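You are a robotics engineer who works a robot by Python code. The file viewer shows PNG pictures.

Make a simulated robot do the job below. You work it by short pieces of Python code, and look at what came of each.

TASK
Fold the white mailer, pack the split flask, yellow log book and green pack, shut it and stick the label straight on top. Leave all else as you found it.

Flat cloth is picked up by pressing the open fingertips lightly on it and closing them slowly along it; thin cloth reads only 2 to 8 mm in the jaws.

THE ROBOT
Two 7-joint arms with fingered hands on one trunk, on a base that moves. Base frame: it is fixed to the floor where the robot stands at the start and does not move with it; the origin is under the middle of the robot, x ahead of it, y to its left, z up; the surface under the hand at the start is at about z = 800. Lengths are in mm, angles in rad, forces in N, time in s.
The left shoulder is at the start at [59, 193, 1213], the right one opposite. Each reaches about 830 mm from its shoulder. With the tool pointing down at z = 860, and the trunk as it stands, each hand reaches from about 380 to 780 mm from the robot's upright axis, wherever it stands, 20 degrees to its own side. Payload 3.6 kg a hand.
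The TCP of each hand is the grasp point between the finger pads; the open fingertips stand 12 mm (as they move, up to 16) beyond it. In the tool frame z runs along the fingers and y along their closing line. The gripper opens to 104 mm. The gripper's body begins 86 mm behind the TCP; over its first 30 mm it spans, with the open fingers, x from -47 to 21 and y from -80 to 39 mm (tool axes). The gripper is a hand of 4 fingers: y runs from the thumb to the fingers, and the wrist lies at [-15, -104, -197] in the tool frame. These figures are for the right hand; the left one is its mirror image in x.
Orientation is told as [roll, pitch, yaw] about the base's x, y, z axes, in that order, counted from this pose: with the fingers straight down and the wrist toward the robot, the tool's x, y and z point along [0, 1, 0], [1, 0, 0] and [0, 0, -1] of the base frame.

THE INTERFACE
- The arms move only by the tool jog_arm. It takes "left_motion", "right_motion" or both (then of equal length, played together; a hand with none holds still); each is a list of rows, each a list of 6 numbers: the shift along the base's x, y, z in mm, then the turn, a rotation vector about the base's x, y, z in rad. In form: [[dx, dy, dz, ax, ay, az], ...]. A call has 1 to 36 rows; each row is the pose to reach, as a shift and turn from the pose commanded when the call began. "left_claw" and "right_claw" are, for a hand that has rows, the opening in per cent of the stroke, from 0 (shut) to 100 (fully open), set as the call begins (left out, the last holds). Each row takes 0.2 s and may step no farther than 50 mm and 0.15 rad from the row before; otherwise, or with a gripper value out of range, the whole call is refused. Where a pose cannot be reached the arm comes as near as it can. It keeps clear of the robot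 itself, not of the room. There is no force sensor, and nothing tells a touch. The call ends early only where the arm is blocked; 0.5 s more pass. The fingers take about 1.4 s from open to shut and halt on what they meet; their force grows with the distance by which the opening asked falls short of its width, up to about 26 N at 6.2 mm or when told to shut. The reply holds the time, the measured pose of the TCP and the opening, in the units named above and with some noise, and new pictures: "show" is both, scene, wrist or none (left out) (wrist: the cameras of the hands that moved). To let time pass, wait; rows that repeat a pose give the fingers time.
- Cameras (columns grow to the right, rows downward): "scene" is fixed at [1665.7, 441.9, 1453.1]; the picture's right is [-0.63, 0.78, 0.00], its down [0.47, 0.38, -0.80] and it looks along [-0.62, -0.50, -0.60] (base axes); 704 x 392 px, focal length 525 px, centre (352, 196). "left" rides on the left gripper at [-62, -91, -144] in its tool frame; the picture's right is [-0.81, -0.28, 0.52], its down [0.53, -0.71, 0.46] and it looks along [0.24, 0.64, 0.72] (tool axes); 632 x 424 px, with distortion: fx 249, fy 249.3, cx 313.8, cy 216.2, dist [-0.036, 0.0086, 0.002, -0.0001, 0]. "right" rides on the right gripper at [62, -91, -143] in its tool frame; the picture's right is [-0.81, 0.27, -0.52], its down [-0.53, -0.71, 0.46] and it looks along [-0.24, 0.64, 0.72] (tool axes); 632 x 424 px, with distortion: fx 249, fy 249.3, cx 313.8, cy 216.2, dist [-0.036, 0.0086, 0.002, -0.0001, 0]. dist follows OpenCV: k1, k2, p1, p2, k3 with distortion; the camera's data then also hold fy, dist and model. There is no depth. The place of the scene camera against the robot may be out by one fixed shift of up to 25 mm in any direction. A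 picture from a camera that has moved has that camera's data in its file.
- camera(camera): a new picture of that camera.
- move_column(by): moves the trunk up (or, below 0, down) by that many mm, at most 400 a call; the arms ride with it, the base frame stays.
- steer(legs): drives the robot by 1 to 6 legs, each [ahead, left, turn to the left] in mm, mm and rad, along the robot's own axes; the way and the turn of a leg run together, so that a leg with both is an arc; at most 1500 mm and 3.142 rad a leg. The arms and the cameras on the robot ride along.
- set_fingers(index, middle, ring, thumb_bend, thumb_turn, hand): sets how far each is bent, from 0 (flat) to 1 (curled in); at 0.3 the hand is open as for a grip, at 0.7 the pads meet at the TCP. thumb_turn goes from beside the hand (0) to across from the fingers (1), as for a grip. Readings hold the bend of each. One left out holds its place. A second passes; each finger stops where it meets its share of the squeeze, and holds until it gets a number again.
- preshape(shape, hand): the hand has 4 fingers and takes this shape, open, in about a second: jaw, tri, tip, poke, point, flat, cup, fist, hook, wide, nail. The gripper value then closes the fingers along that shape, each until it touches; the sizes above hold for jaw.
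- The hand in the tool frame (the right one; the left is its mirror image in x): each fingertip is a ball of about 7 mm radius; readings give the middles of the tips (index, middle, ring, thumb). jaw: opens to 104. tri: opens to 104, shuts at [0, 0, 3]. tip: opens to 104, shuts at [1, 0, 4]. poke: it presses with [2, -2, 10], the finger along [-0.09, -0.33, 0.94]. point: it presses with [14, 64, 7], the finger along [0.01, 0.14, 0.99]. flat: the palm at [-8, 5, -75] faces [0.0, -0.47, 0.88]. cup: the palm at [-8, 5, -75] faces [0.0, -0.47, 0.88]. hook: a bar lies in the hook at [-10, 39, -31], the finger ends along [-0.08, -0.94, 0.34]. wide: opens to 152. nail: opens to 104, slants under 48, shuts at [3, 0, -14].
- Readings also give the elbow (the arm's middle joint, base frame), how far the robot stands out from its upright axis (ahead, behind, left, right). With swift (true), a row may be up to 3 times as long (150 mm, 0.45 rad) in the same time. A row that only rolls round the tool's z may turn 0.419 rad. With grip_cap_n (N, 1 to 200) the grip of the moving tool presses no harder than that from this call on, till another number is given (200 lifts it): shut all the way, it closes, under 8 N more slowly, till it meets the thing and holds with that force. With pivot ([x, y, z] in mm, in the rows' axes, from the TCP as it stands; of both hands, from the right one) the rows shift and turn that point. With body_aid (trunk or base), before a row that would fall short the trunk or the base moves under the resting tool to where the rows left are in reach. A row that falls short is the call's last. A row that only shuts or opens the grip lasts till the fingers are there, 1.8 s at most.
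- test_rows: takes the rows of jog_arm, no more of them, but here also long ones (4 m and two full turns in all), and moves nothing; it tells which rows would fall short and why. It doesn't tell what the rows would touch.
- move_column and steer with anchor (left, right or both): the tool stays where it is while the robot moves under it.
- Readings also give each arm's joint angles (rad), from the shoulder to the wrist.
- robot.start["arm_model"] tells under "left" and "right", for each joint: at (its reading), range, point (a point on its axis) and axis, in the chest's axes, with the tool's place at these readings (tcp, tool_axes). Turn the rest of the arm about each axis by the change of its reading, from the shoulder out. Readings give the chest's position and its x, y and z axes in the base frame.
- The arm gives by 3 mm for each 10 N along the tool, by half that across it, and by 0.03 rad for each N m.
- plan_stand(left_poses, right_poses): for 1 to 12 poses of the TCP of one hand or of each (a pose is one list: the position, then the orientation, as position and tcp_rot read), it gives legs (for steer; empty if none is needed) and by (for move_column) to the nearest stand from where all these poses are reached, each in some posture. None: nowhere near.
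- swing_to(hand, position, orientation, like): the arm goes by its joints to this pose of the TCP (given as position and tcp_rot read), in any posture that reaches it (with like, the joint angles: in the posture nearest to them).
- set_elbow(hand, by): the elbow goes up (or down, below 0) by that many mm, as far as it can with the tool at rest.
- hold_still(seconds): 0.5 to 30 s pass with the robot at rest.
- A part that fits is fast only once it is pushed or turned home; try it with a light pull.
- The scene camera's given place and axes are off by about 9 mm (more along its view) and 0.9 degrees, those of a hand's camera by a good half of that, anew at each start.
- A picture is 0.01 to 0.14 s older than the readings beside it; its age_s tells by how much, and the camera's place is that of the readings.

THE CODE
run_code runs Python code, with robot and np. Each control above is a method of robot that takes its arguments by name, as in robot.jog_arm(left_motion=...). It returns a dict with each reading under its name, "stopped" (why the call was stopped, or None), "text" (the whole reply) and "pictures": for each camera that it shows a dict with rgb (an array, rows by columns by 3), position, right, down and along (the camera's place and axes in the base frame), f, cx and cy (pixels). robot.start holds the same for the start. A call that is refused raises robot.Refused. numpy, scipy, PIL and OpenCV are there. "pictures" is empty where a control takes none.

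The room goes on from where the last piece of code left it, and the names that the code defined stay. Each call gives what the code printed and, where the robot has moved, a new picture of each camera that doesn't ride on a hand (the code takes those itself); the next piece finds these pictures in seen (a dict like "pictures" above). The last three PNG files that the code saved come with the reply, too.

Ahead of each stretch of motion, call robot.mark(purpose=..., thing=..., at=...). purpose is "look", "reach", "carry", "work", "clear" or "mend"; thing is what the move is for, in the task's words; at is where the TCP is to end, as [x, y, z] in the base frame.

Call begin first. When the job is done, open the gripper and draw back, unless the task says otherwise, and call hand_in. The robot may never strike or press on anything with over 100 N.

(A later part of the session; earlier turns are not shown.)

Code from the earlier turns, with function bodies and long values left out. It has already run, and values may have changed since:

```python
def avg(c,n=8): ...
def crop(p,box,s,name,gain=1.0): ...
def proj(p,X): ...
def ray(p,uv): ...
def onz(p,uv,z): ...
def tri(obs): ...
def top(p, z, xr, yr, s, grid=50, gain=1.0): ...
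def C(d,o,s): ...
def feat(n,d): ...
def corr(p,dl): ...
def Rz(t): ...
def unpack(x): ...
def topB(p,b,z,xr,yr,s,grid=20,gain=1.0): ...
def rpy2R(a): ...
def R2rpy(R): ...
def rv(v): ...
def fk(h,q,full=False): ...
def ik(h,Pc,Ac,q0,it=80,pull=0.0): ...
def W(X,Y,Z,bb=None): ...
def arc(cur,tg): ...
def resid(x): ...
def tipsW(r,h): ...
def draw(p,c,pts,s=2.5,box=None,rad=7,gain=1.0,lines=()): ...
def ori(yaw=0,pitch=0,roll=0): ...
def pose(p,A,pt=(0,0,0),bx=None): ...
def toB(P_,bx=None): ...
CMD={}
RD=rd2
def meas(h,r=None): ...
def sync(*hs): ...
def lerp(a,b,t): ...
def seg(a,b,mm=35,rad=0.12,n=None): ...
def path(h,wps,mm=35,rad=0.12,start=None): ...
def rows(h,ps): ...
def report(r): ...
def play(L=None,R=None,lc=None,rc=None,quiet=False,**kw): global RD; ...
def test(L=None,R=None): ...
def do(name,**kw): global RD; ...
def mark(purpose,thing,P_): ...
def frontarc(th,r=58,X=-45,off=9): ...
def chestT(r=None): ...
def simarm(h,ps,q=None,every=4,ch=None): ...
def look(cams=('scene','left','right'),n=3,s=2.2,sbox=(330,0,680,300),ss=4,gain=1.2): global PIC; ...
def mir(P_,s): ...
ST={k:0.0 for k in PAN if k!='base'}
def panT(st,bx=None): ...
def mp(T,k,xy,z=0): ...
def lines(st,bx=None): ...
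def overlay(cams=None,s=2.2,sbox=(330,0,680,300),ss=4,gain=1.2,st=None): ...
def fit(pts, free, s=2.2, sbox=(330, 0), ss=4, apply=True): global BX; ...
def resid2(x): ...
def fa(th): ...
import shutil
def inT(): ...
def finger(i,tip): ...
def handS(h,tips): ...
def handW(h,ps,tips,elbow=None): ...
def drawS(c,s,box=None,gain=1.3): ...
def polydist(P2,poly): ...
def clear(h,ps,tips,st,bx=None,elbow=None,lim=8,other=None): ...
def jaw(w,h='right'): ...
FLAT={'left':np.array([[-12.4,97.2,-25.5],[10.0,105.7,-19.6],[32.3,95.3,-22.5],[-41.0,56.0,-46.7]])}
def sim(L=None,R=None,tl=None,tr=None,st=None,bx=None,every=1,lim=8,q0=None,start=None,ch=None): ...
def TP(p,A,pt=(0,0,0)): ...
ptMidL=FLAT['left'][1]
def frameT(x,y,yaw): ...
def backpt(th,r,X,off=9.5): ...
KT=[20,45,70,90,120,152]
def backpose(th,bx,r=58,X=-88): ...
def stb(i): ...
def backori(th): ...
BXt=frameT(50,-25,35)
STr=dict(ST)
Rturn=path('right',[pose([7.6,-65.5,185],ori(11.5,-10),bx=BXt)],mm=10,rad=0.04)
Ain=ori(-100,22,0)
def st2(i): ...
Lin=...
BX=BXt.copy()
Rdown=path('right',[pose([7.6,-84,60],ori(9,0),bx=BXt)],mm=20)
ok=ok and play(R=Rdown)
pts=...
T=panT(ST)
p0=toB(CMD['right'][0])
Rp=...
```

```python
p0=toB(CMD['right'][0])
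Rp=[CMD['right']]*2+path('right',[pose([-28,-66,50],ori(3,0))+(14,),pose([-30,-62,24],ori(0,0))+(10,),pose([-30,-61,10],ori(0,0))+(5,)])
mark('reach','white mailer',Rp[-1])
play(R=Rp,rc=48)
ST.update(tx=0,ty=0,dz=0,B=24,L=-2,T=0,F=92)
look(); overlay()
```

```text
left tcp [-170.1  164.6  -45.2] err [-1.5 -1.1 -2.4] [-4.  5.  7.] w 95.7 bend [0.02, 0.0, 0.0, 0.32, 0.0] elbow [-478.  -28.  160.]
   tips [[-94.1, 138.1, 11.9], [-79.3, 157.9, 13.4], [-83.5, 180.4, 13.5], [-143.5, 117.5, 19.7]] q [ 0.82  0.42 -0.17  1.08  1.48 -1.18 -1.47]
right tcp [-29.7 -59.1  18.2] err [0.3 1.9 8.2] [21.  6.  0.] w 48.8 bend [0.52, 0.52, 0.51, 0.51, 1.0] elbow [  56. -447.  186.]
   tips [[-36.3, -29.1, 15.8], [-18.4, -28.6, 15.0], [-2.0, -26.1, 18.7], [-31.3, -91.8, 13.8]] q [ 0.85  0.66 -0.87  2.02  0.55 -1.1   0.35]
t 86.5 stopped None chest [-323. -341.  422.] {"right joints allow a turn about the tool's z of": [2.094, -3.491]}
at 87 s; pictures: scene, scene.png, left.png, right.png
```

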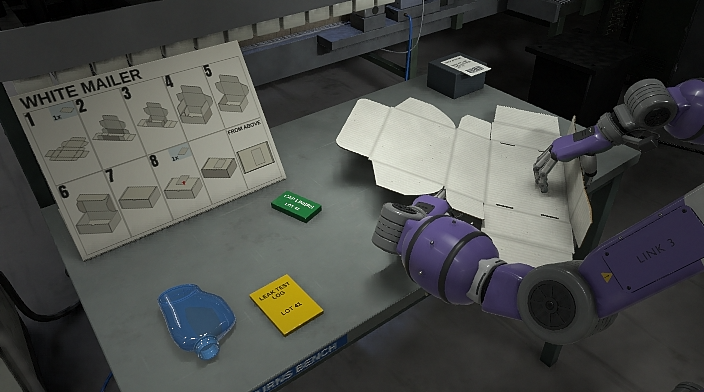

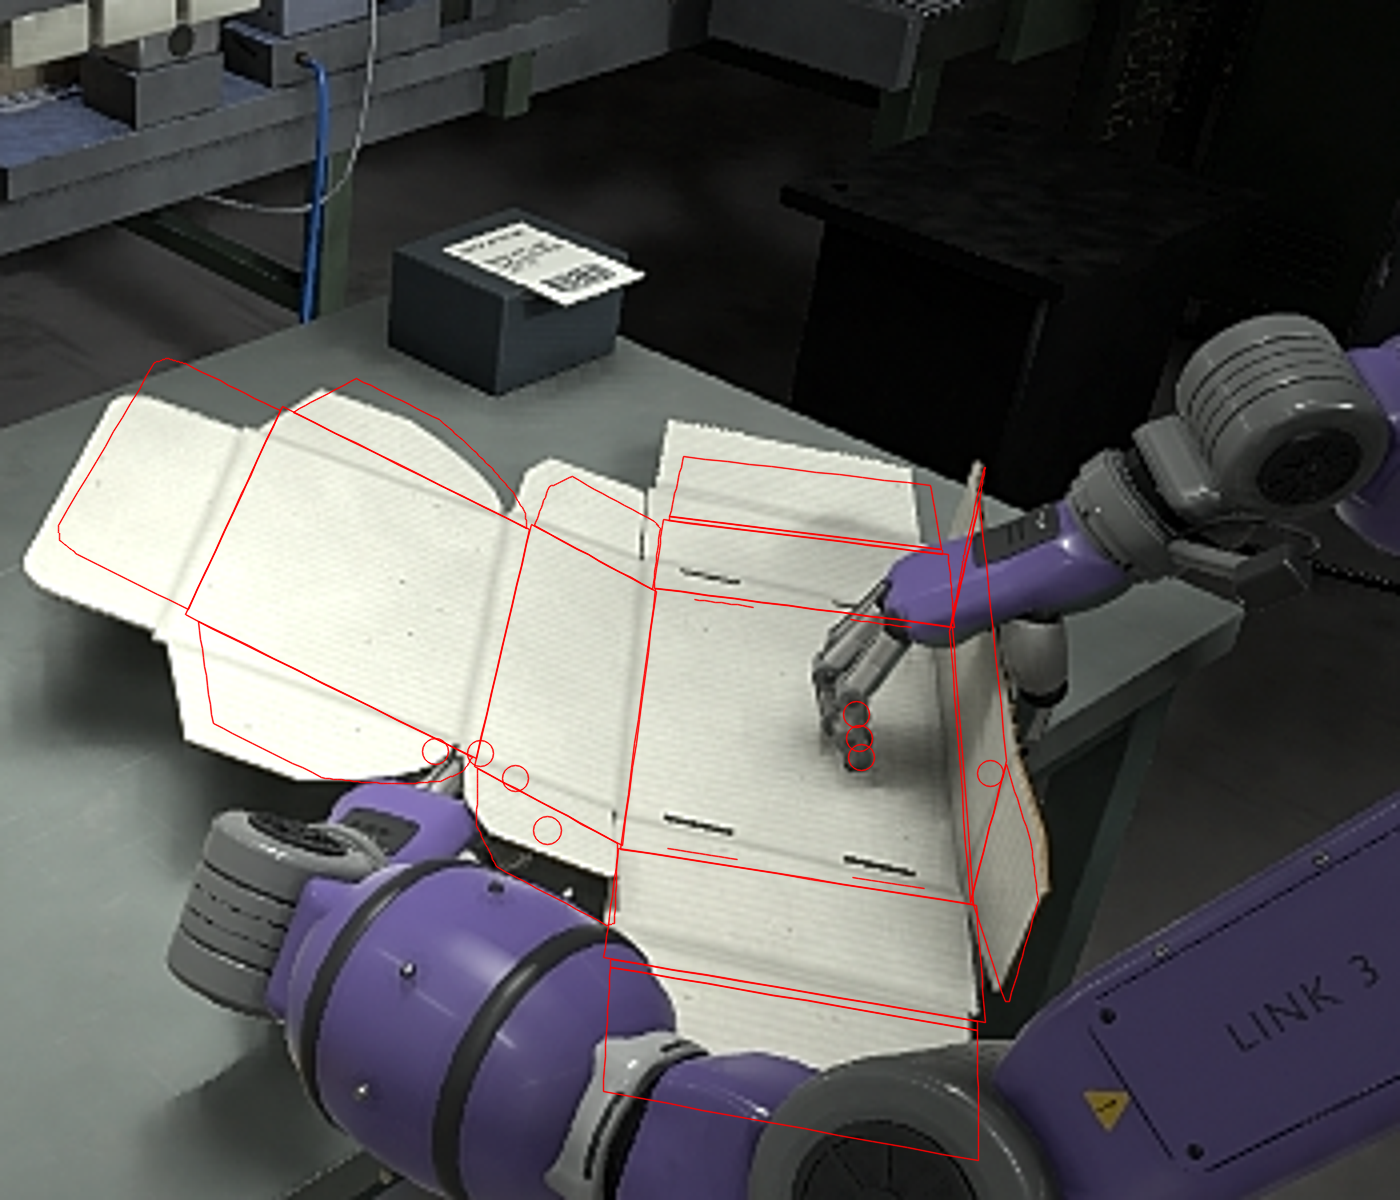

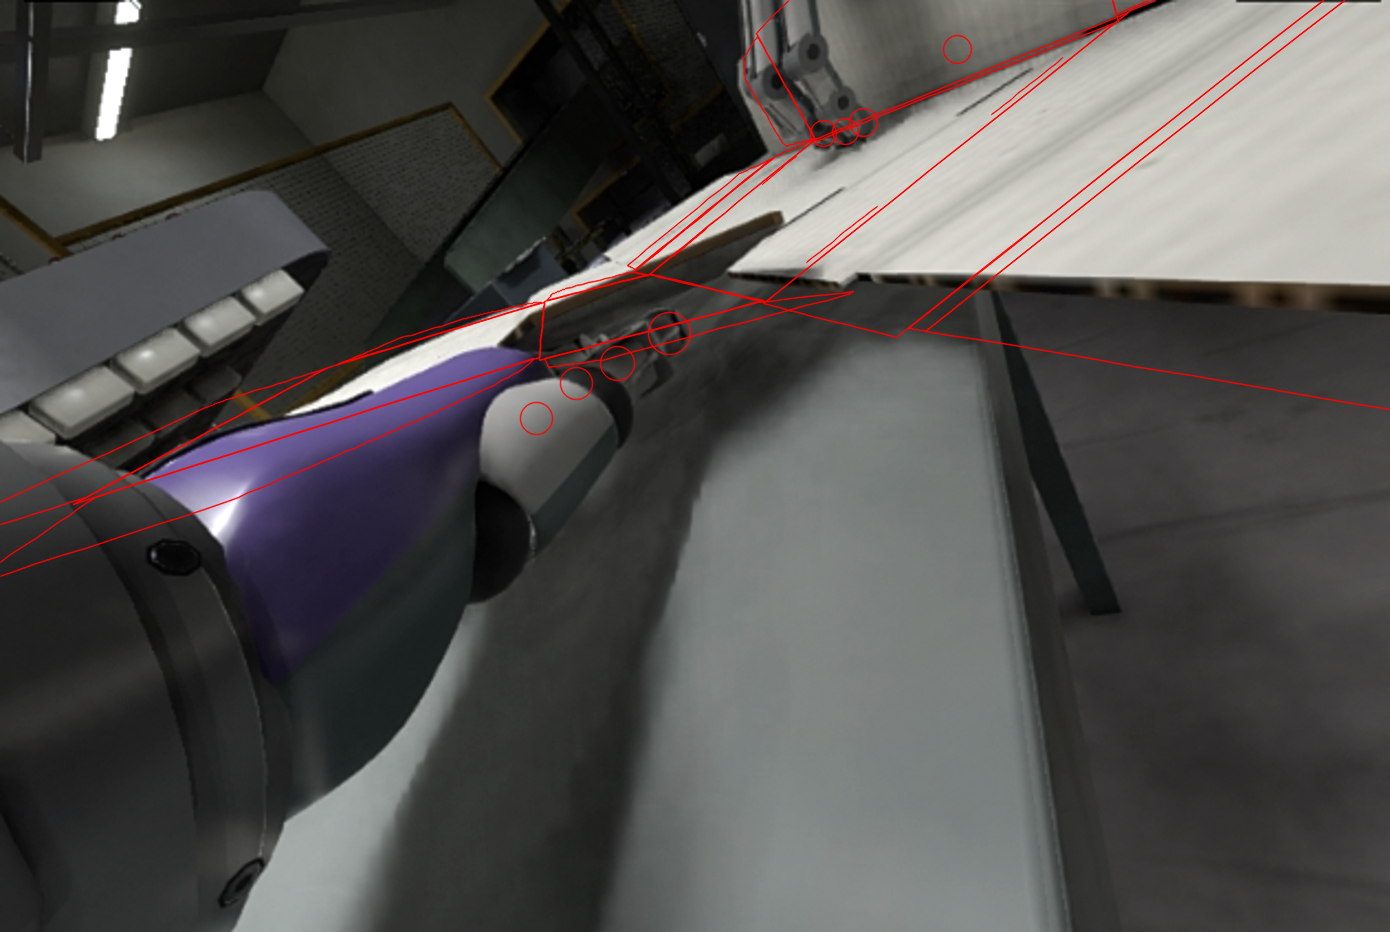

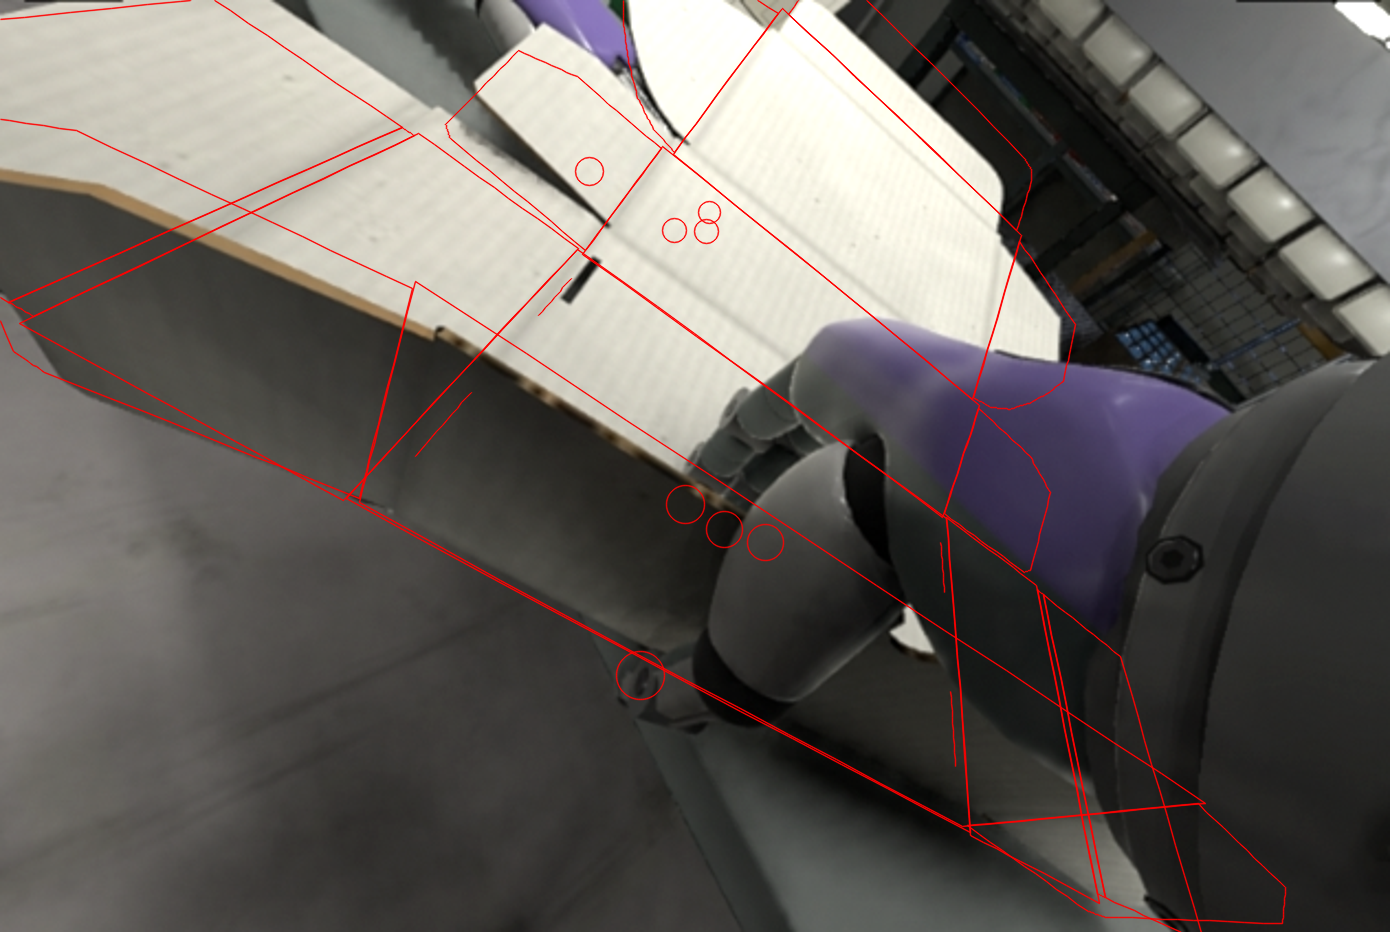

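```python
pts=[('scene','Ir',(297.5,75.8),(669,422)),('scene','Ir',(297.5,-75.8),(912,468)),('scene','Wl',(-189.1,291.9),(186,739)),('scene','Wl',(-189.1,235.4),(300,779)),('scene','Wr',(189.1,291.9),(321,389)),('scene','base',(-119.7,59.8),(665,817)),('scene','base',(-119.7,26.8),(733,832)),
('scene','base',(-119.7,-26.8),(844,858)),('scene','base',(-119.7,-59.8),(915,874)),('scene','base',(119.7,59.8),(680,570)),('scene','base',(119.7,26.8),(741,583)),('scene','L',(-116.5,325),(153,638)),('scene','T',(-107,397),(23,563)),('scene','T',(107,397),(117,397)),('scene','EBr',(200.8,146.8),(548,460)),
('right','base',(-119.7,59.8),(597,260)),('right','base',(-119.7,26.8),(565,301)),('right','EBl',(-200.8,146.8),(543,25)),('right','EFl',(-175.1,-159.5),(100,184)),('right','F',(-123.2,-164.8),(443,326)),('right','Ol',(-210,83),(437,107)),
('left','base',(-119.7,-59.8),(1031,69)),('left','base',(-119.7,-26.8),(959,114)),('left','base',(-119.7,26.8),(843,188)),('left','Ol',(-210,83),(843,284))]
fit(pts,['x','y','yaw','dz','tx','ty','F','B','L','T','EBl','Wl','EFl','Ol']); inT()
T=panT(ST)
for k,xy in (('base',(-126,-82)),('base',(126,-82)),('base',(-126,82)),('base',(126,82)),('Ir',(297,-76)),('Ir',(297,76))): print(k,xy,toB(mp(T,k,xy)).round(0))
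report(RD)
for h in ('left','right'): print(h,clear(h,meas(h),RD[h+'_fingertips'],ST,None,np.array(RD[h+'_elbow']),10))
overlay()
```

```text
{'x': 7.0, 'y': 7.7, 'yaw': 1.3, 'dz': 9.0, 'tx': 5.4, 'ty': -0.4, 'F': 89.7, 'B': 9.7, 'L': -0.6, 'T': -0.2, 'EBl': 13.0, 'Wl': 2.3, 'EFl': -8.2, 'Ol': 0.3} res [1.2 1.4 0.1 0.1 0.1 0.5 0.5 0.4 0.7 0.3 0.7 0.3 4.5 2.5 0.4 0.7 0.9 0.4 0.5 0.7 1.4 1.  1.  1.  0.4]
box in table frame [ 46.5 -20.2   0. ] 38.3
base (-126, -82) [-126.  -82.    3.]
base (126, -82) [126. -82.   5.]
base (-126, 82) [-126.   82.   18.]
base (126, 82) [126.  82.  20.]
Ir (297, -76) [297. -76.   5.]
Ir (297, 76) [297.  76.  20.]
left tcp [-173.5  160.9  -45.2] err [-1.5 -1.1 -2.4] [-4.  5.  7.] w 95.7 bend [0.02, 0.0, 0.0, 0.32, 0.0] elbow [-486.  -24.  160.]
   tips [[-98.1, 132.7, 11.9], [-82.9, 152.1, 13.4], [-86.5, 174.7, 13.5], [-148.0, 113.2, 19.7]] q [ 0.82  0.42 -0.17  1.08  1.48 -1.18 -1.47]
right tcp [-38.2 -65.9  18.2] err [0.3 1.9 8.2] [21.  6.  0.] w 48.8 bend [0.52, 0.52, 0.51, 0.51, 1.0] elbow [  38. -456.  185.]
   tips [[-44.1, -35.8, 15.8], [-26.2, -35.7, 15.0], [-9.8, -33.5, 18.7], [-40.5, -98.6, 13.8]] q [ 0.85  0.66 -0.87  2.02  0.55 -1.1   0.35]
t 86.5 stopped None chest [-338. -341.  422.] {"right joints allow a turn about the tool's z of": [2.094, -3.491]}
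left {'B': 'idx3:6o', 'L': 'mid2:9o', 'EBl': 'th6:2o', 'Wl': 'palm:4o', 'table': 'idx6:4'}
right {'base': 'mid6:-0i', 'F': 'th0:1o', 'table': 'mid6:7'}
at 87 s; pictures: scene.png, left.png, right.png
```

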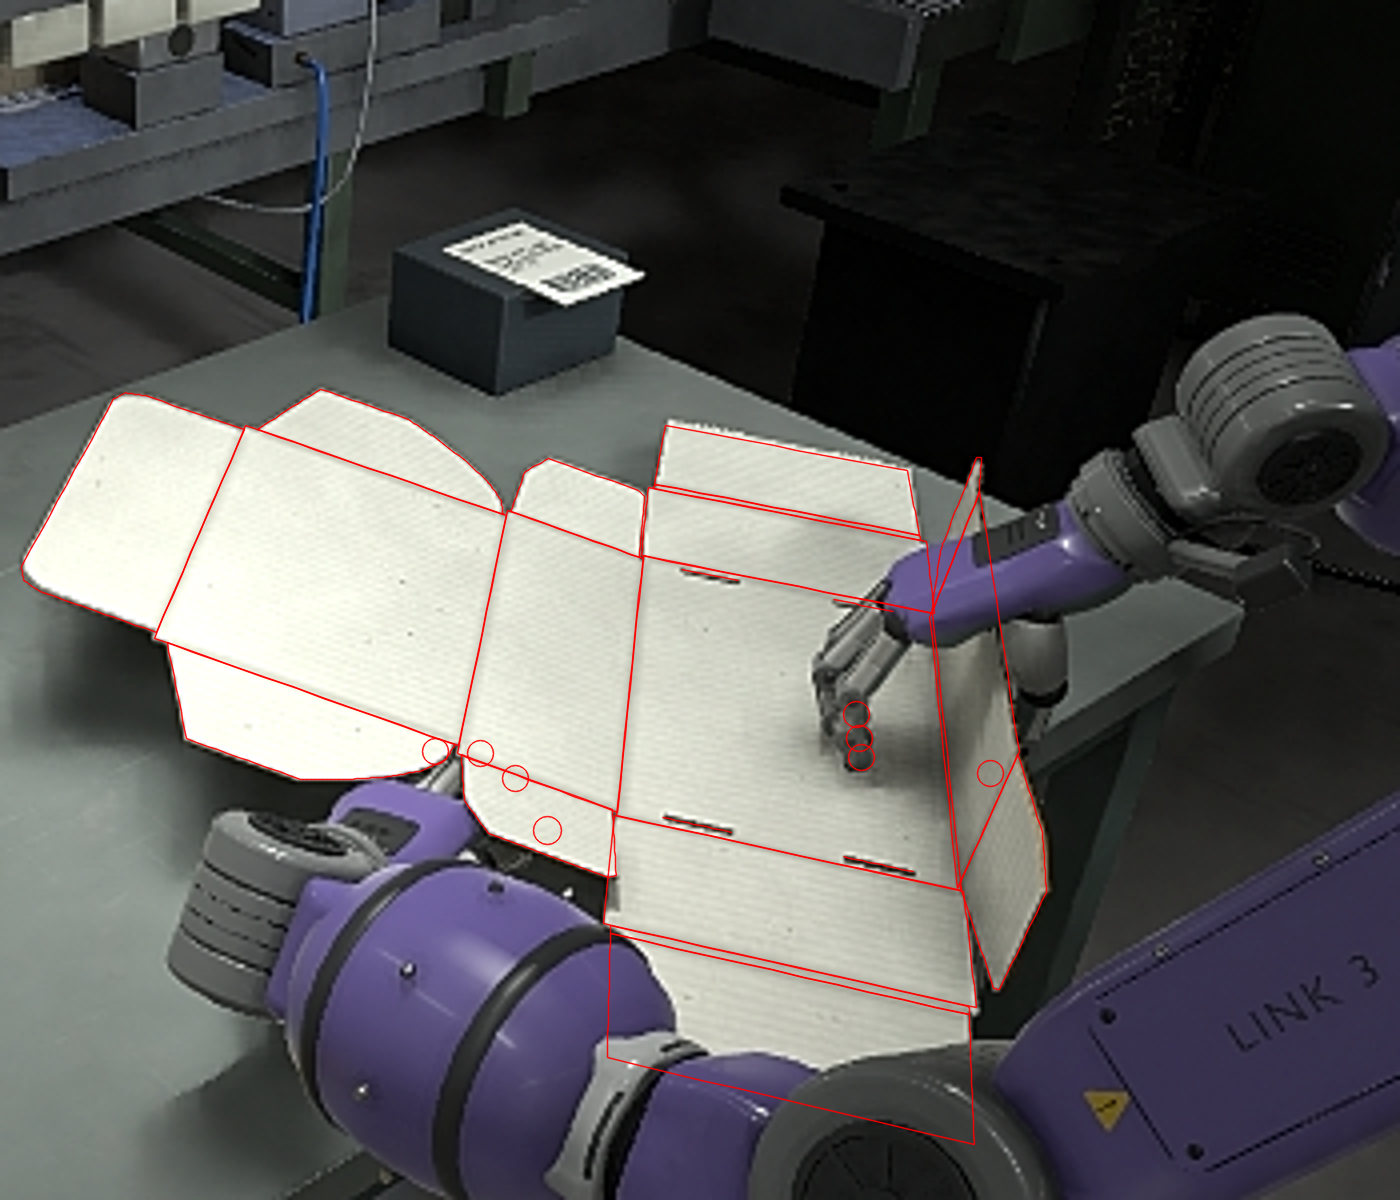

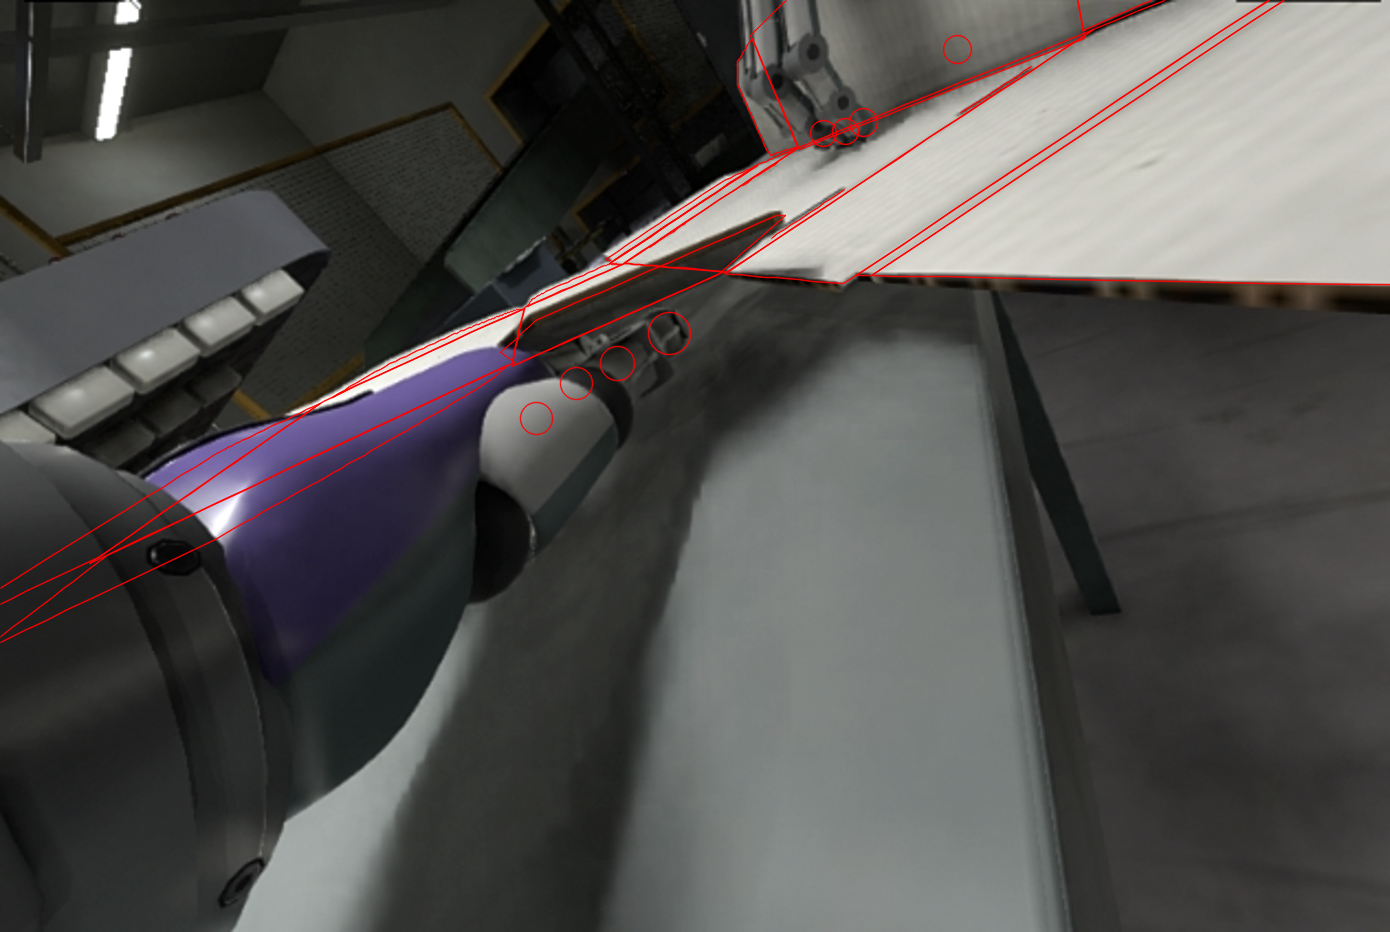

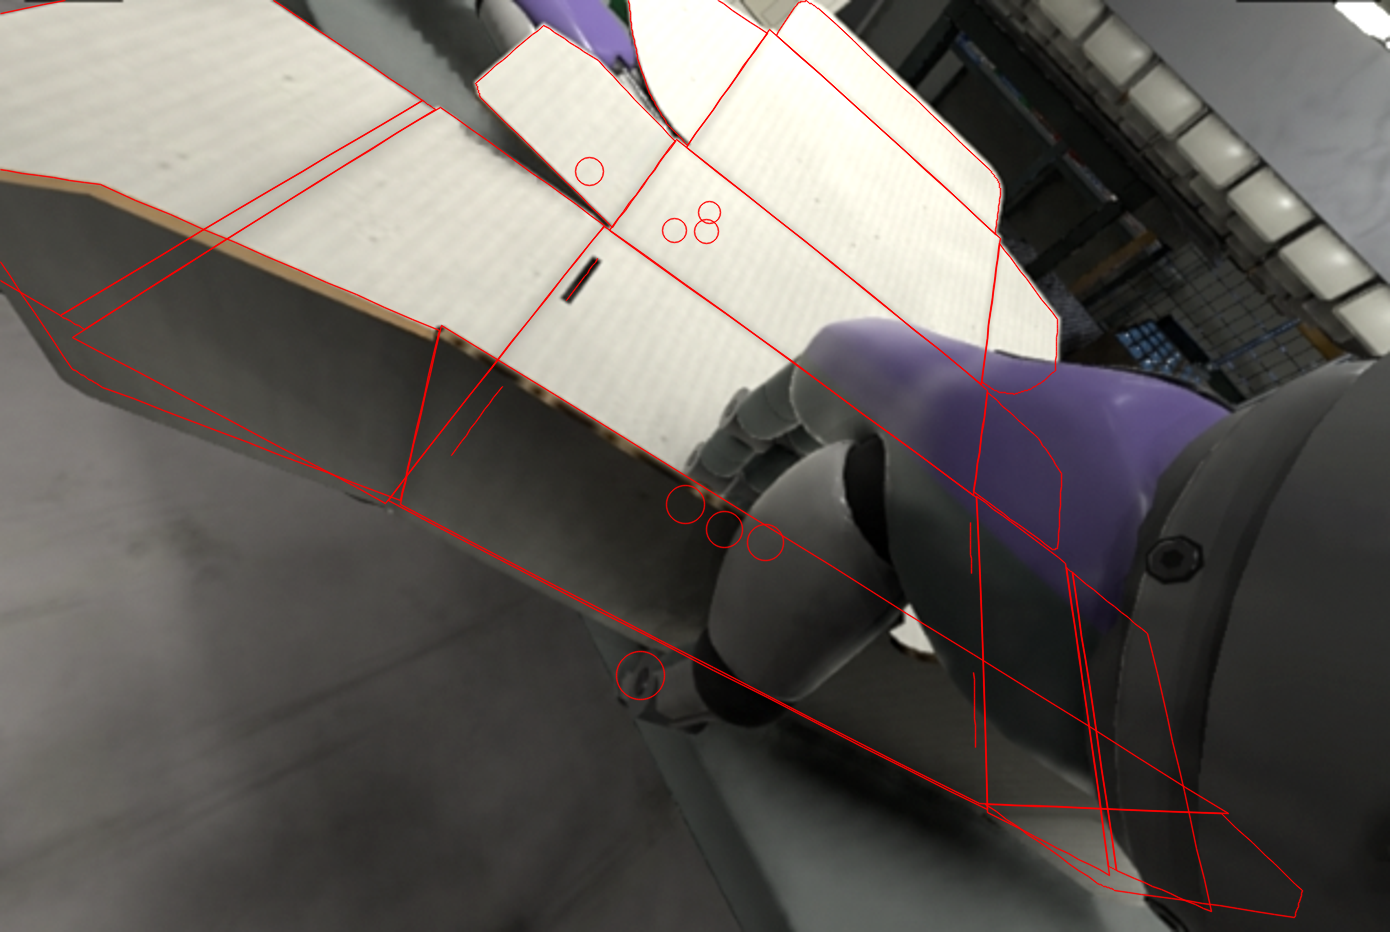

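```python
Rp=path('right',[pose([-38,-66,30],ori(0,0))+(12,)])
mark('reach','white mailer',pose([-38,-44,9],ori(0,0)))
play(R=Rp,quiet=True)
Rp=path('right',[pose([-38,-44,33],ori(0,0))+(8,),pose([-38,-44,16],ori(0,0))+(9,),pose([-38,-44,8],ori(0,0))+(4,)])
play(R=Rp,rc=82)
ST.update(tx=0,ty=0,dz=0,B=24,L=0,T=0,F=100)
look(); overlay()
```

```text
left tcp [-173.   162.7  -45.2] err [-1.1  0.7 -2.4] [-1.  6.  4.] w 0.1 bend [0.01, 0.0, 0.0, 0.32, 0.0] elbow [-488.  -19.  163.]
   tips [[-97.9, 134.2, 8.8], [-81.4, 152.9, 11.6], [-85.9, 176.0, 13.4], [-147.9, 115.0, 18.2]] q [ 0.82  0.42 -0.17  1.08  1.48 -1.18 -1.47]
right tcp [-36.7 -38.8  17.4] err [1.3 5.2 9.4] [28. -2.  1.] w 87.9 bend [0.39, 0.4, 0.45, 0.33, 0.98] elbow [  35. -434.  182.]
   tips [[-43.3, 7.5, 14.5], [-25.4, 7.5, 15.0], [-8.4, 1.0, 18.7], [-36.8, -86.8, 10.7]] q [ 0.9   0.6  -0.88  1.93  0.56 -1.09  0.3 ]
t 89.6 stopped None chest [-338. -341.  421.] {"right joints allow a turn about the tool's z of": [2.094, -3.316]}
at 90 s; pictures: scene, scene.png, left.png, right.png
```

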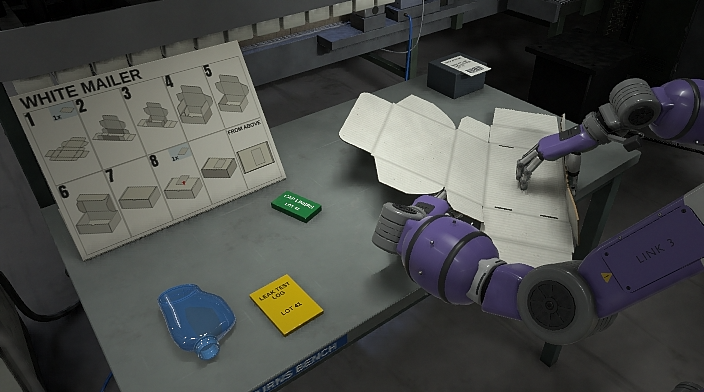

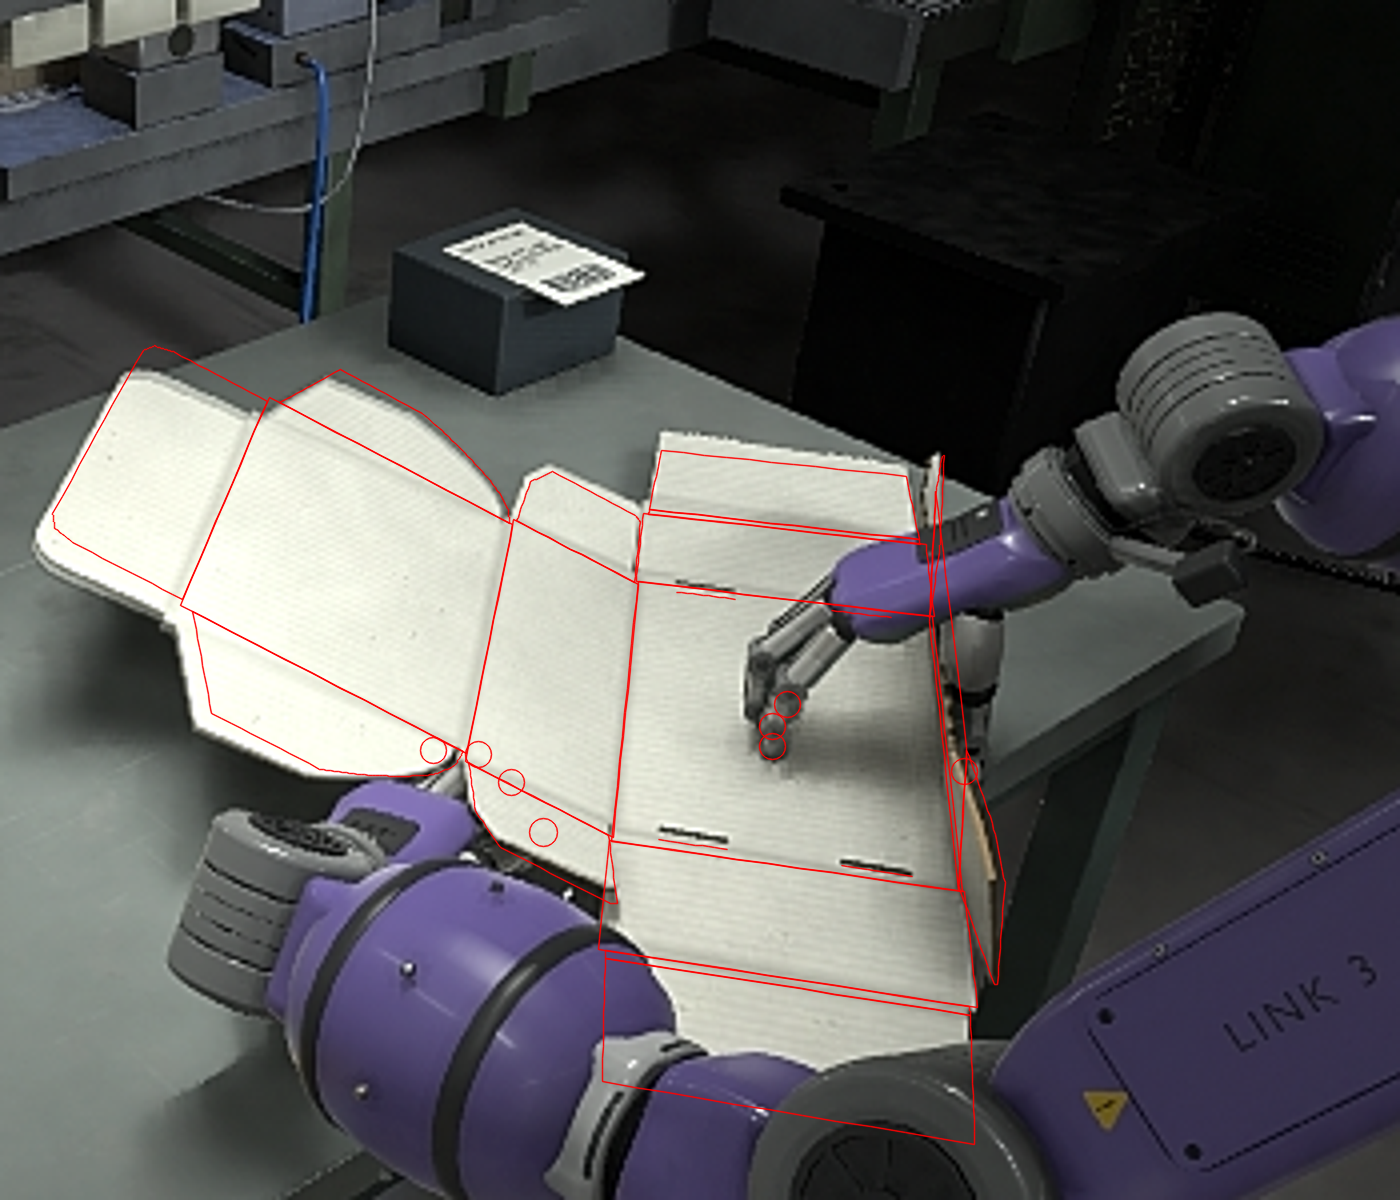

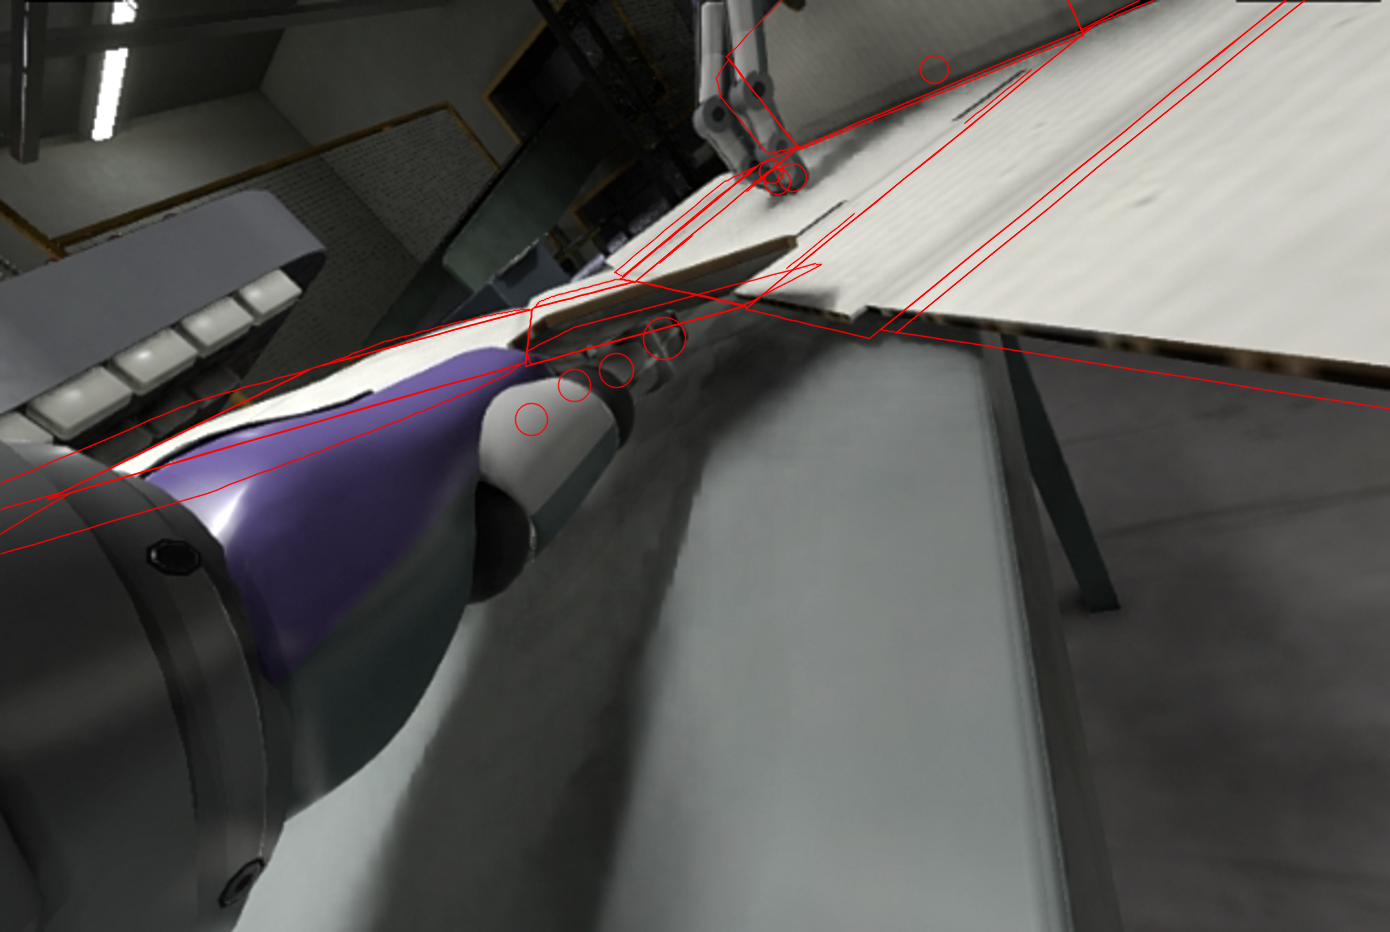

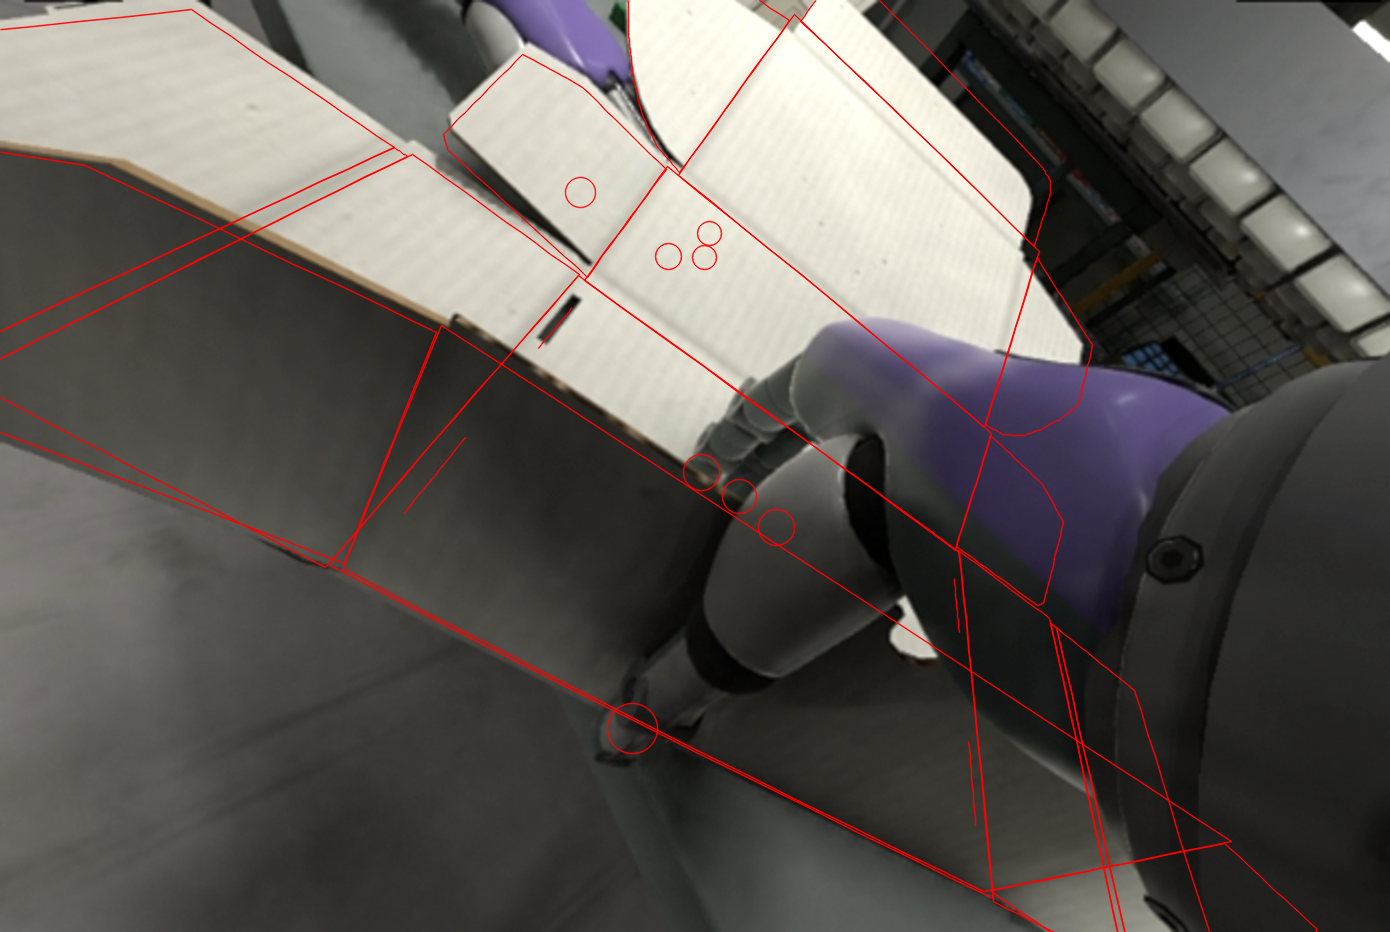

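```python
pts=[('scene','Ir',(297.5,75.8),(662,433)),('scene','Ir',(297.5,-75.8),(907,466)),('scene','Wl',(-189.1,291.9),(197,727)),('scene','Wl',(-189.1,235.4),(312,776)),('scene','Wr',(189.1,291.9),(330,378)),('scene','base',(-119.7,59.8),(659,829)),('scene','base',(-119.7,26.8),(728,840)),
('scene','base',(-119.7,-26.8),(840,862)),('scene','base',(-119.7,-59.8),(912,874)),('scene','base',(119.7,59.8),(676,581)),('scene','base',(119.7,26.8),(735,591)),('scene','EBr',(200.8,146.8),(550,465)),
('right','base',(-119.7,59.8),(577,297)),('right','base',(-119.7,26.8),(541,341)),('right','EBl',(-200.8,146.8),(527,43)),('right','EFl',(-175.1,-159.5),(123,158)),('right','F',(-123.2,-164.8),(457,314)),('right','Ol',(-210,83),(413,142)),
('left','base',(-119.7,-59.8),(1026,71)),('left','base',(-119.7,-26.8),(954,120)),('left','base',(-119.7,26.8),(845,202)),('left','Ol',(-210,83),(850,317))]
fit(pts,['x','y','yaw','dz','tx','ty','F','B','L','EBl']); inT()
STf=dict(ST); STf.update(tx=0,ty=0,dz=0,L=0,EBl=0,Wl=0)
def backpose(th,bx,r,X,extra=2):
    A=backori(th); t=np.radians(th); n=np.array([0,np.sin(t),-np.cos(t)])
    Pw,R_,N=handW('left',(np.zeros(3),A),FLAT['left']); Pw=Pw-A@ptMidL
    p=backpt(th,r,X,0); sel=[i for i,nm in enumerate(N) if nm[:3] in('idx','mid','rin') and Pw[i,0]+X>-120]
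    off=max(R_[i]+1+extra-Pw[i]@n for i in sel)
    return pose(p+n*off,A,ptMidL,bx)
ths=list(range(28,117,8))
Ls=[backpose(t,BX,np.interp(t,[20,50,116],[72,84,84]),np.interp(t,[20,60,116],[-83,-80,-62])) for t in ths]
def stb(i):
    s=dict(STf); s['B']=ths[i]; return s
sim(Ls,[CMD['right']],st=stb,lim=3); test(Ls)
print(toB(FLAT['left']@Ls[0][1].T+Ls[0][0]).round(0).tolist(), np.abs(np.diff(np.array([[0]*6]+rows('left',Ls)),axis=0)).max(0))
```

```text
{'x': 0.4, 'y': 1.1, 'yaw': 0.1, 'dz': 4.5, 'tx': 2.5, 'ty': -0.4, 'F': 105.8, 'B': 19.0, 'L': -3.1, 'EBl': 13.2} res [0.8 1.3 0.2 1.2 0.7 0.1 0.4 0.2 0.3 0.4 0.6 1.  0.9 1.6 0.7 0.7 0.7 1.8 1.2 2.3 0.9 1.6]
box in table frame [ 46.1 -19.1   0. ] 38.4
0  L q4=1.2 q6=-1.1 {EBl: th2:-11o} R q4=1.9 q6=-1.1 {base: idx6:-6i, F: th5:2o, table: idx6:-4}
1  L q4=1.2 q6=-1.2 {EBl: th3:-11i} R q4=1.9 q6=-1.1 {base: idx6:-6i, F: th5:2o, table: idx6:-4}
2  L q4=1.1 q6=-1.3 {EBl: th3:-8o} R q4=1.9 q6=-1.1 {base: idx6:-6i, F: th5:2o, table: idx6:-4}
3  L q4=1.0 q6=-1.4 {EBl: th4:-1i} R q4=1.9 q6=-1.1 {base: idx6:-6i, F: th5:2o, table: idx6:-4}
4  L q4=1.0 q6=-1.5 {Wl: th4:-2o} R q4=1.9 q6=-1.1 {base: idx6:-6i, F: th5:2o, table: idx6:-4}
5  L q4=0.9 q6=-1.5 {Wl: th5:-5i} R q4=1.9 q6=-1.1 {base: idx6:-6i, F: th5:2o, table: idx6:-4}
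6  L q4=0.9 q6=-1.6 {L: idx6:3o, Wl: th5:-9o} R q4=1.9 q6=-1.1 {base: idx6:-6i, F: th5:2o, table: idx6:-4}
7  L q4=0.9 q6=-1.7 {L: idx6:2o, Wl: th6:-5o} R q4=1.9 q6=-1.1 {base: idx6:-6i, F: th5:2o, table: idx6:-4}
8  L q4=1.0 q6=-1.7 {L: idx6:1o, Wl: th6:1o} R q4=1.9 q6=-1.1 {base: idx6:-6i, F: th5:2o, table: idx6:-4}
9  L q4=1.1 q6=-1.7 {L: idx6:0o} R q4=1.9 q6=-1.1 {base: idx6:-6i, F: th5:2o, table: idx6:-4}
10  L q4=1.1 q6=-1.7 {L: idx6:-0o} R q4=1.9 q6=-1.1 {base: idx6:-6i, F: th5:2o, table: idx6:-4}
11  L q4=1.2 q6=-1.7 {L: idx6:-0o} R q4=1.9 q6=-1.1 {base: idx6:-6i, F: th5:2o, table: idx6:-4}
test: every row is in reach
left fingertips at the last pose, as now bent (base frame): [[832.0, 136.0, 896.0], [825.0, 121.0, 878.0], [835.0, 100.0, 871.0], [866.0, 149.0, 935.0]]
[[-94.0, 140.0, 17.0], [-82.0, 161.0, 13.0], [-91.0, 184.0, 10.0], [-142.0, 115.0, 25.0]] [ 7.02 10.75 15.03  0.08  0.07  0.16]
at 90 s; pictures: scene
```

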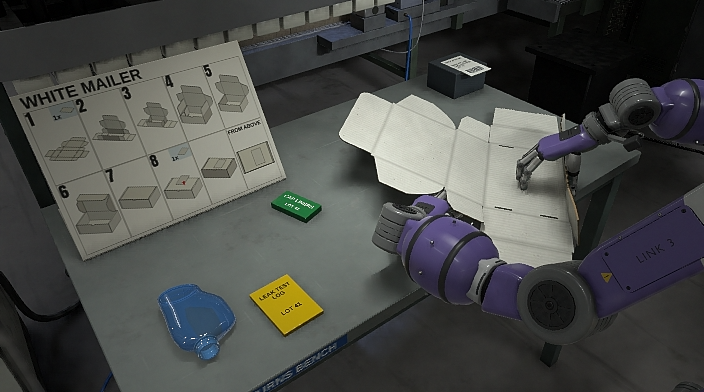

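```python
def backori(th):
    return ori(np.interp(th,KT,[-100,-98,-99,-102,-106,-104]),30-np.interp(th,KT,[8,10,14,20,34,48]),np.interp(th,KT,[0,-15,-30,-38,-38,-25]))
ths=list(range(36,101,8))
Ls=path('left',[backpose(t,BX,np.interp(t,[20,50,116],[72,84,84]),np.interp(t,[20,60,116],[-83,-80,-62])) for t in ths],mm=14,rad=0.1)
test(Ls)
mark('work','white mailer',Ls[-1])
play(L=Ls)
ST.update(STf); ST['B']=95
look(); overlay()
```

```text
test: every row is in reach
left fingertips at the last pose, as now bent (base frame): [[850.0, 112.0, 900.0], [841.0, 96.0, 883.0], [851.0, 76.0, 875.0], [888.0, 127.0, 934.0]]
left tcp [-173.7   91.    68.5] err [-0.4  0.6  0.4] [-2.  4. 18.] w 0.1 bend [0.0, 0.0, 0.0, 0.7, 0.0] elbow [-445.   22.  207.]
   tips [[-82.5, 74.2, 102.0], [-66.9, 89.3, 87.1], [-69.9, 110.0, 76.4], [-123.5, 78.2, 135.0]] q [ 1.09  0.42 -0.34  1.08  1.5  -1.71 -0.72]
right tcp [-36.9 -43.3  13.5] err [1.6 1.7 5.5] [16. -7. -4.] w 80.1 bend [0.41, 0.44, 0.46, 0.36, 0.98] elbow [  32. -434.  181.]
   tips [[-42.1, 1.3, 9.9], [-24.8, -1.3, 10.9], [-10.0, -4.8, 13.6], [-36.6, -95.7, 9.7]] q [ 0.9   0.6  -0.88  1.92  0.56 -1.1   0.3 ]
t 94.2 stopped None chest [-339. -342.  422.] {"left joints allow a turn about the tool's z of": [0.524, -3.142]}
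at 94 s; pictures: scene, scene.png, left.png, right.png
```

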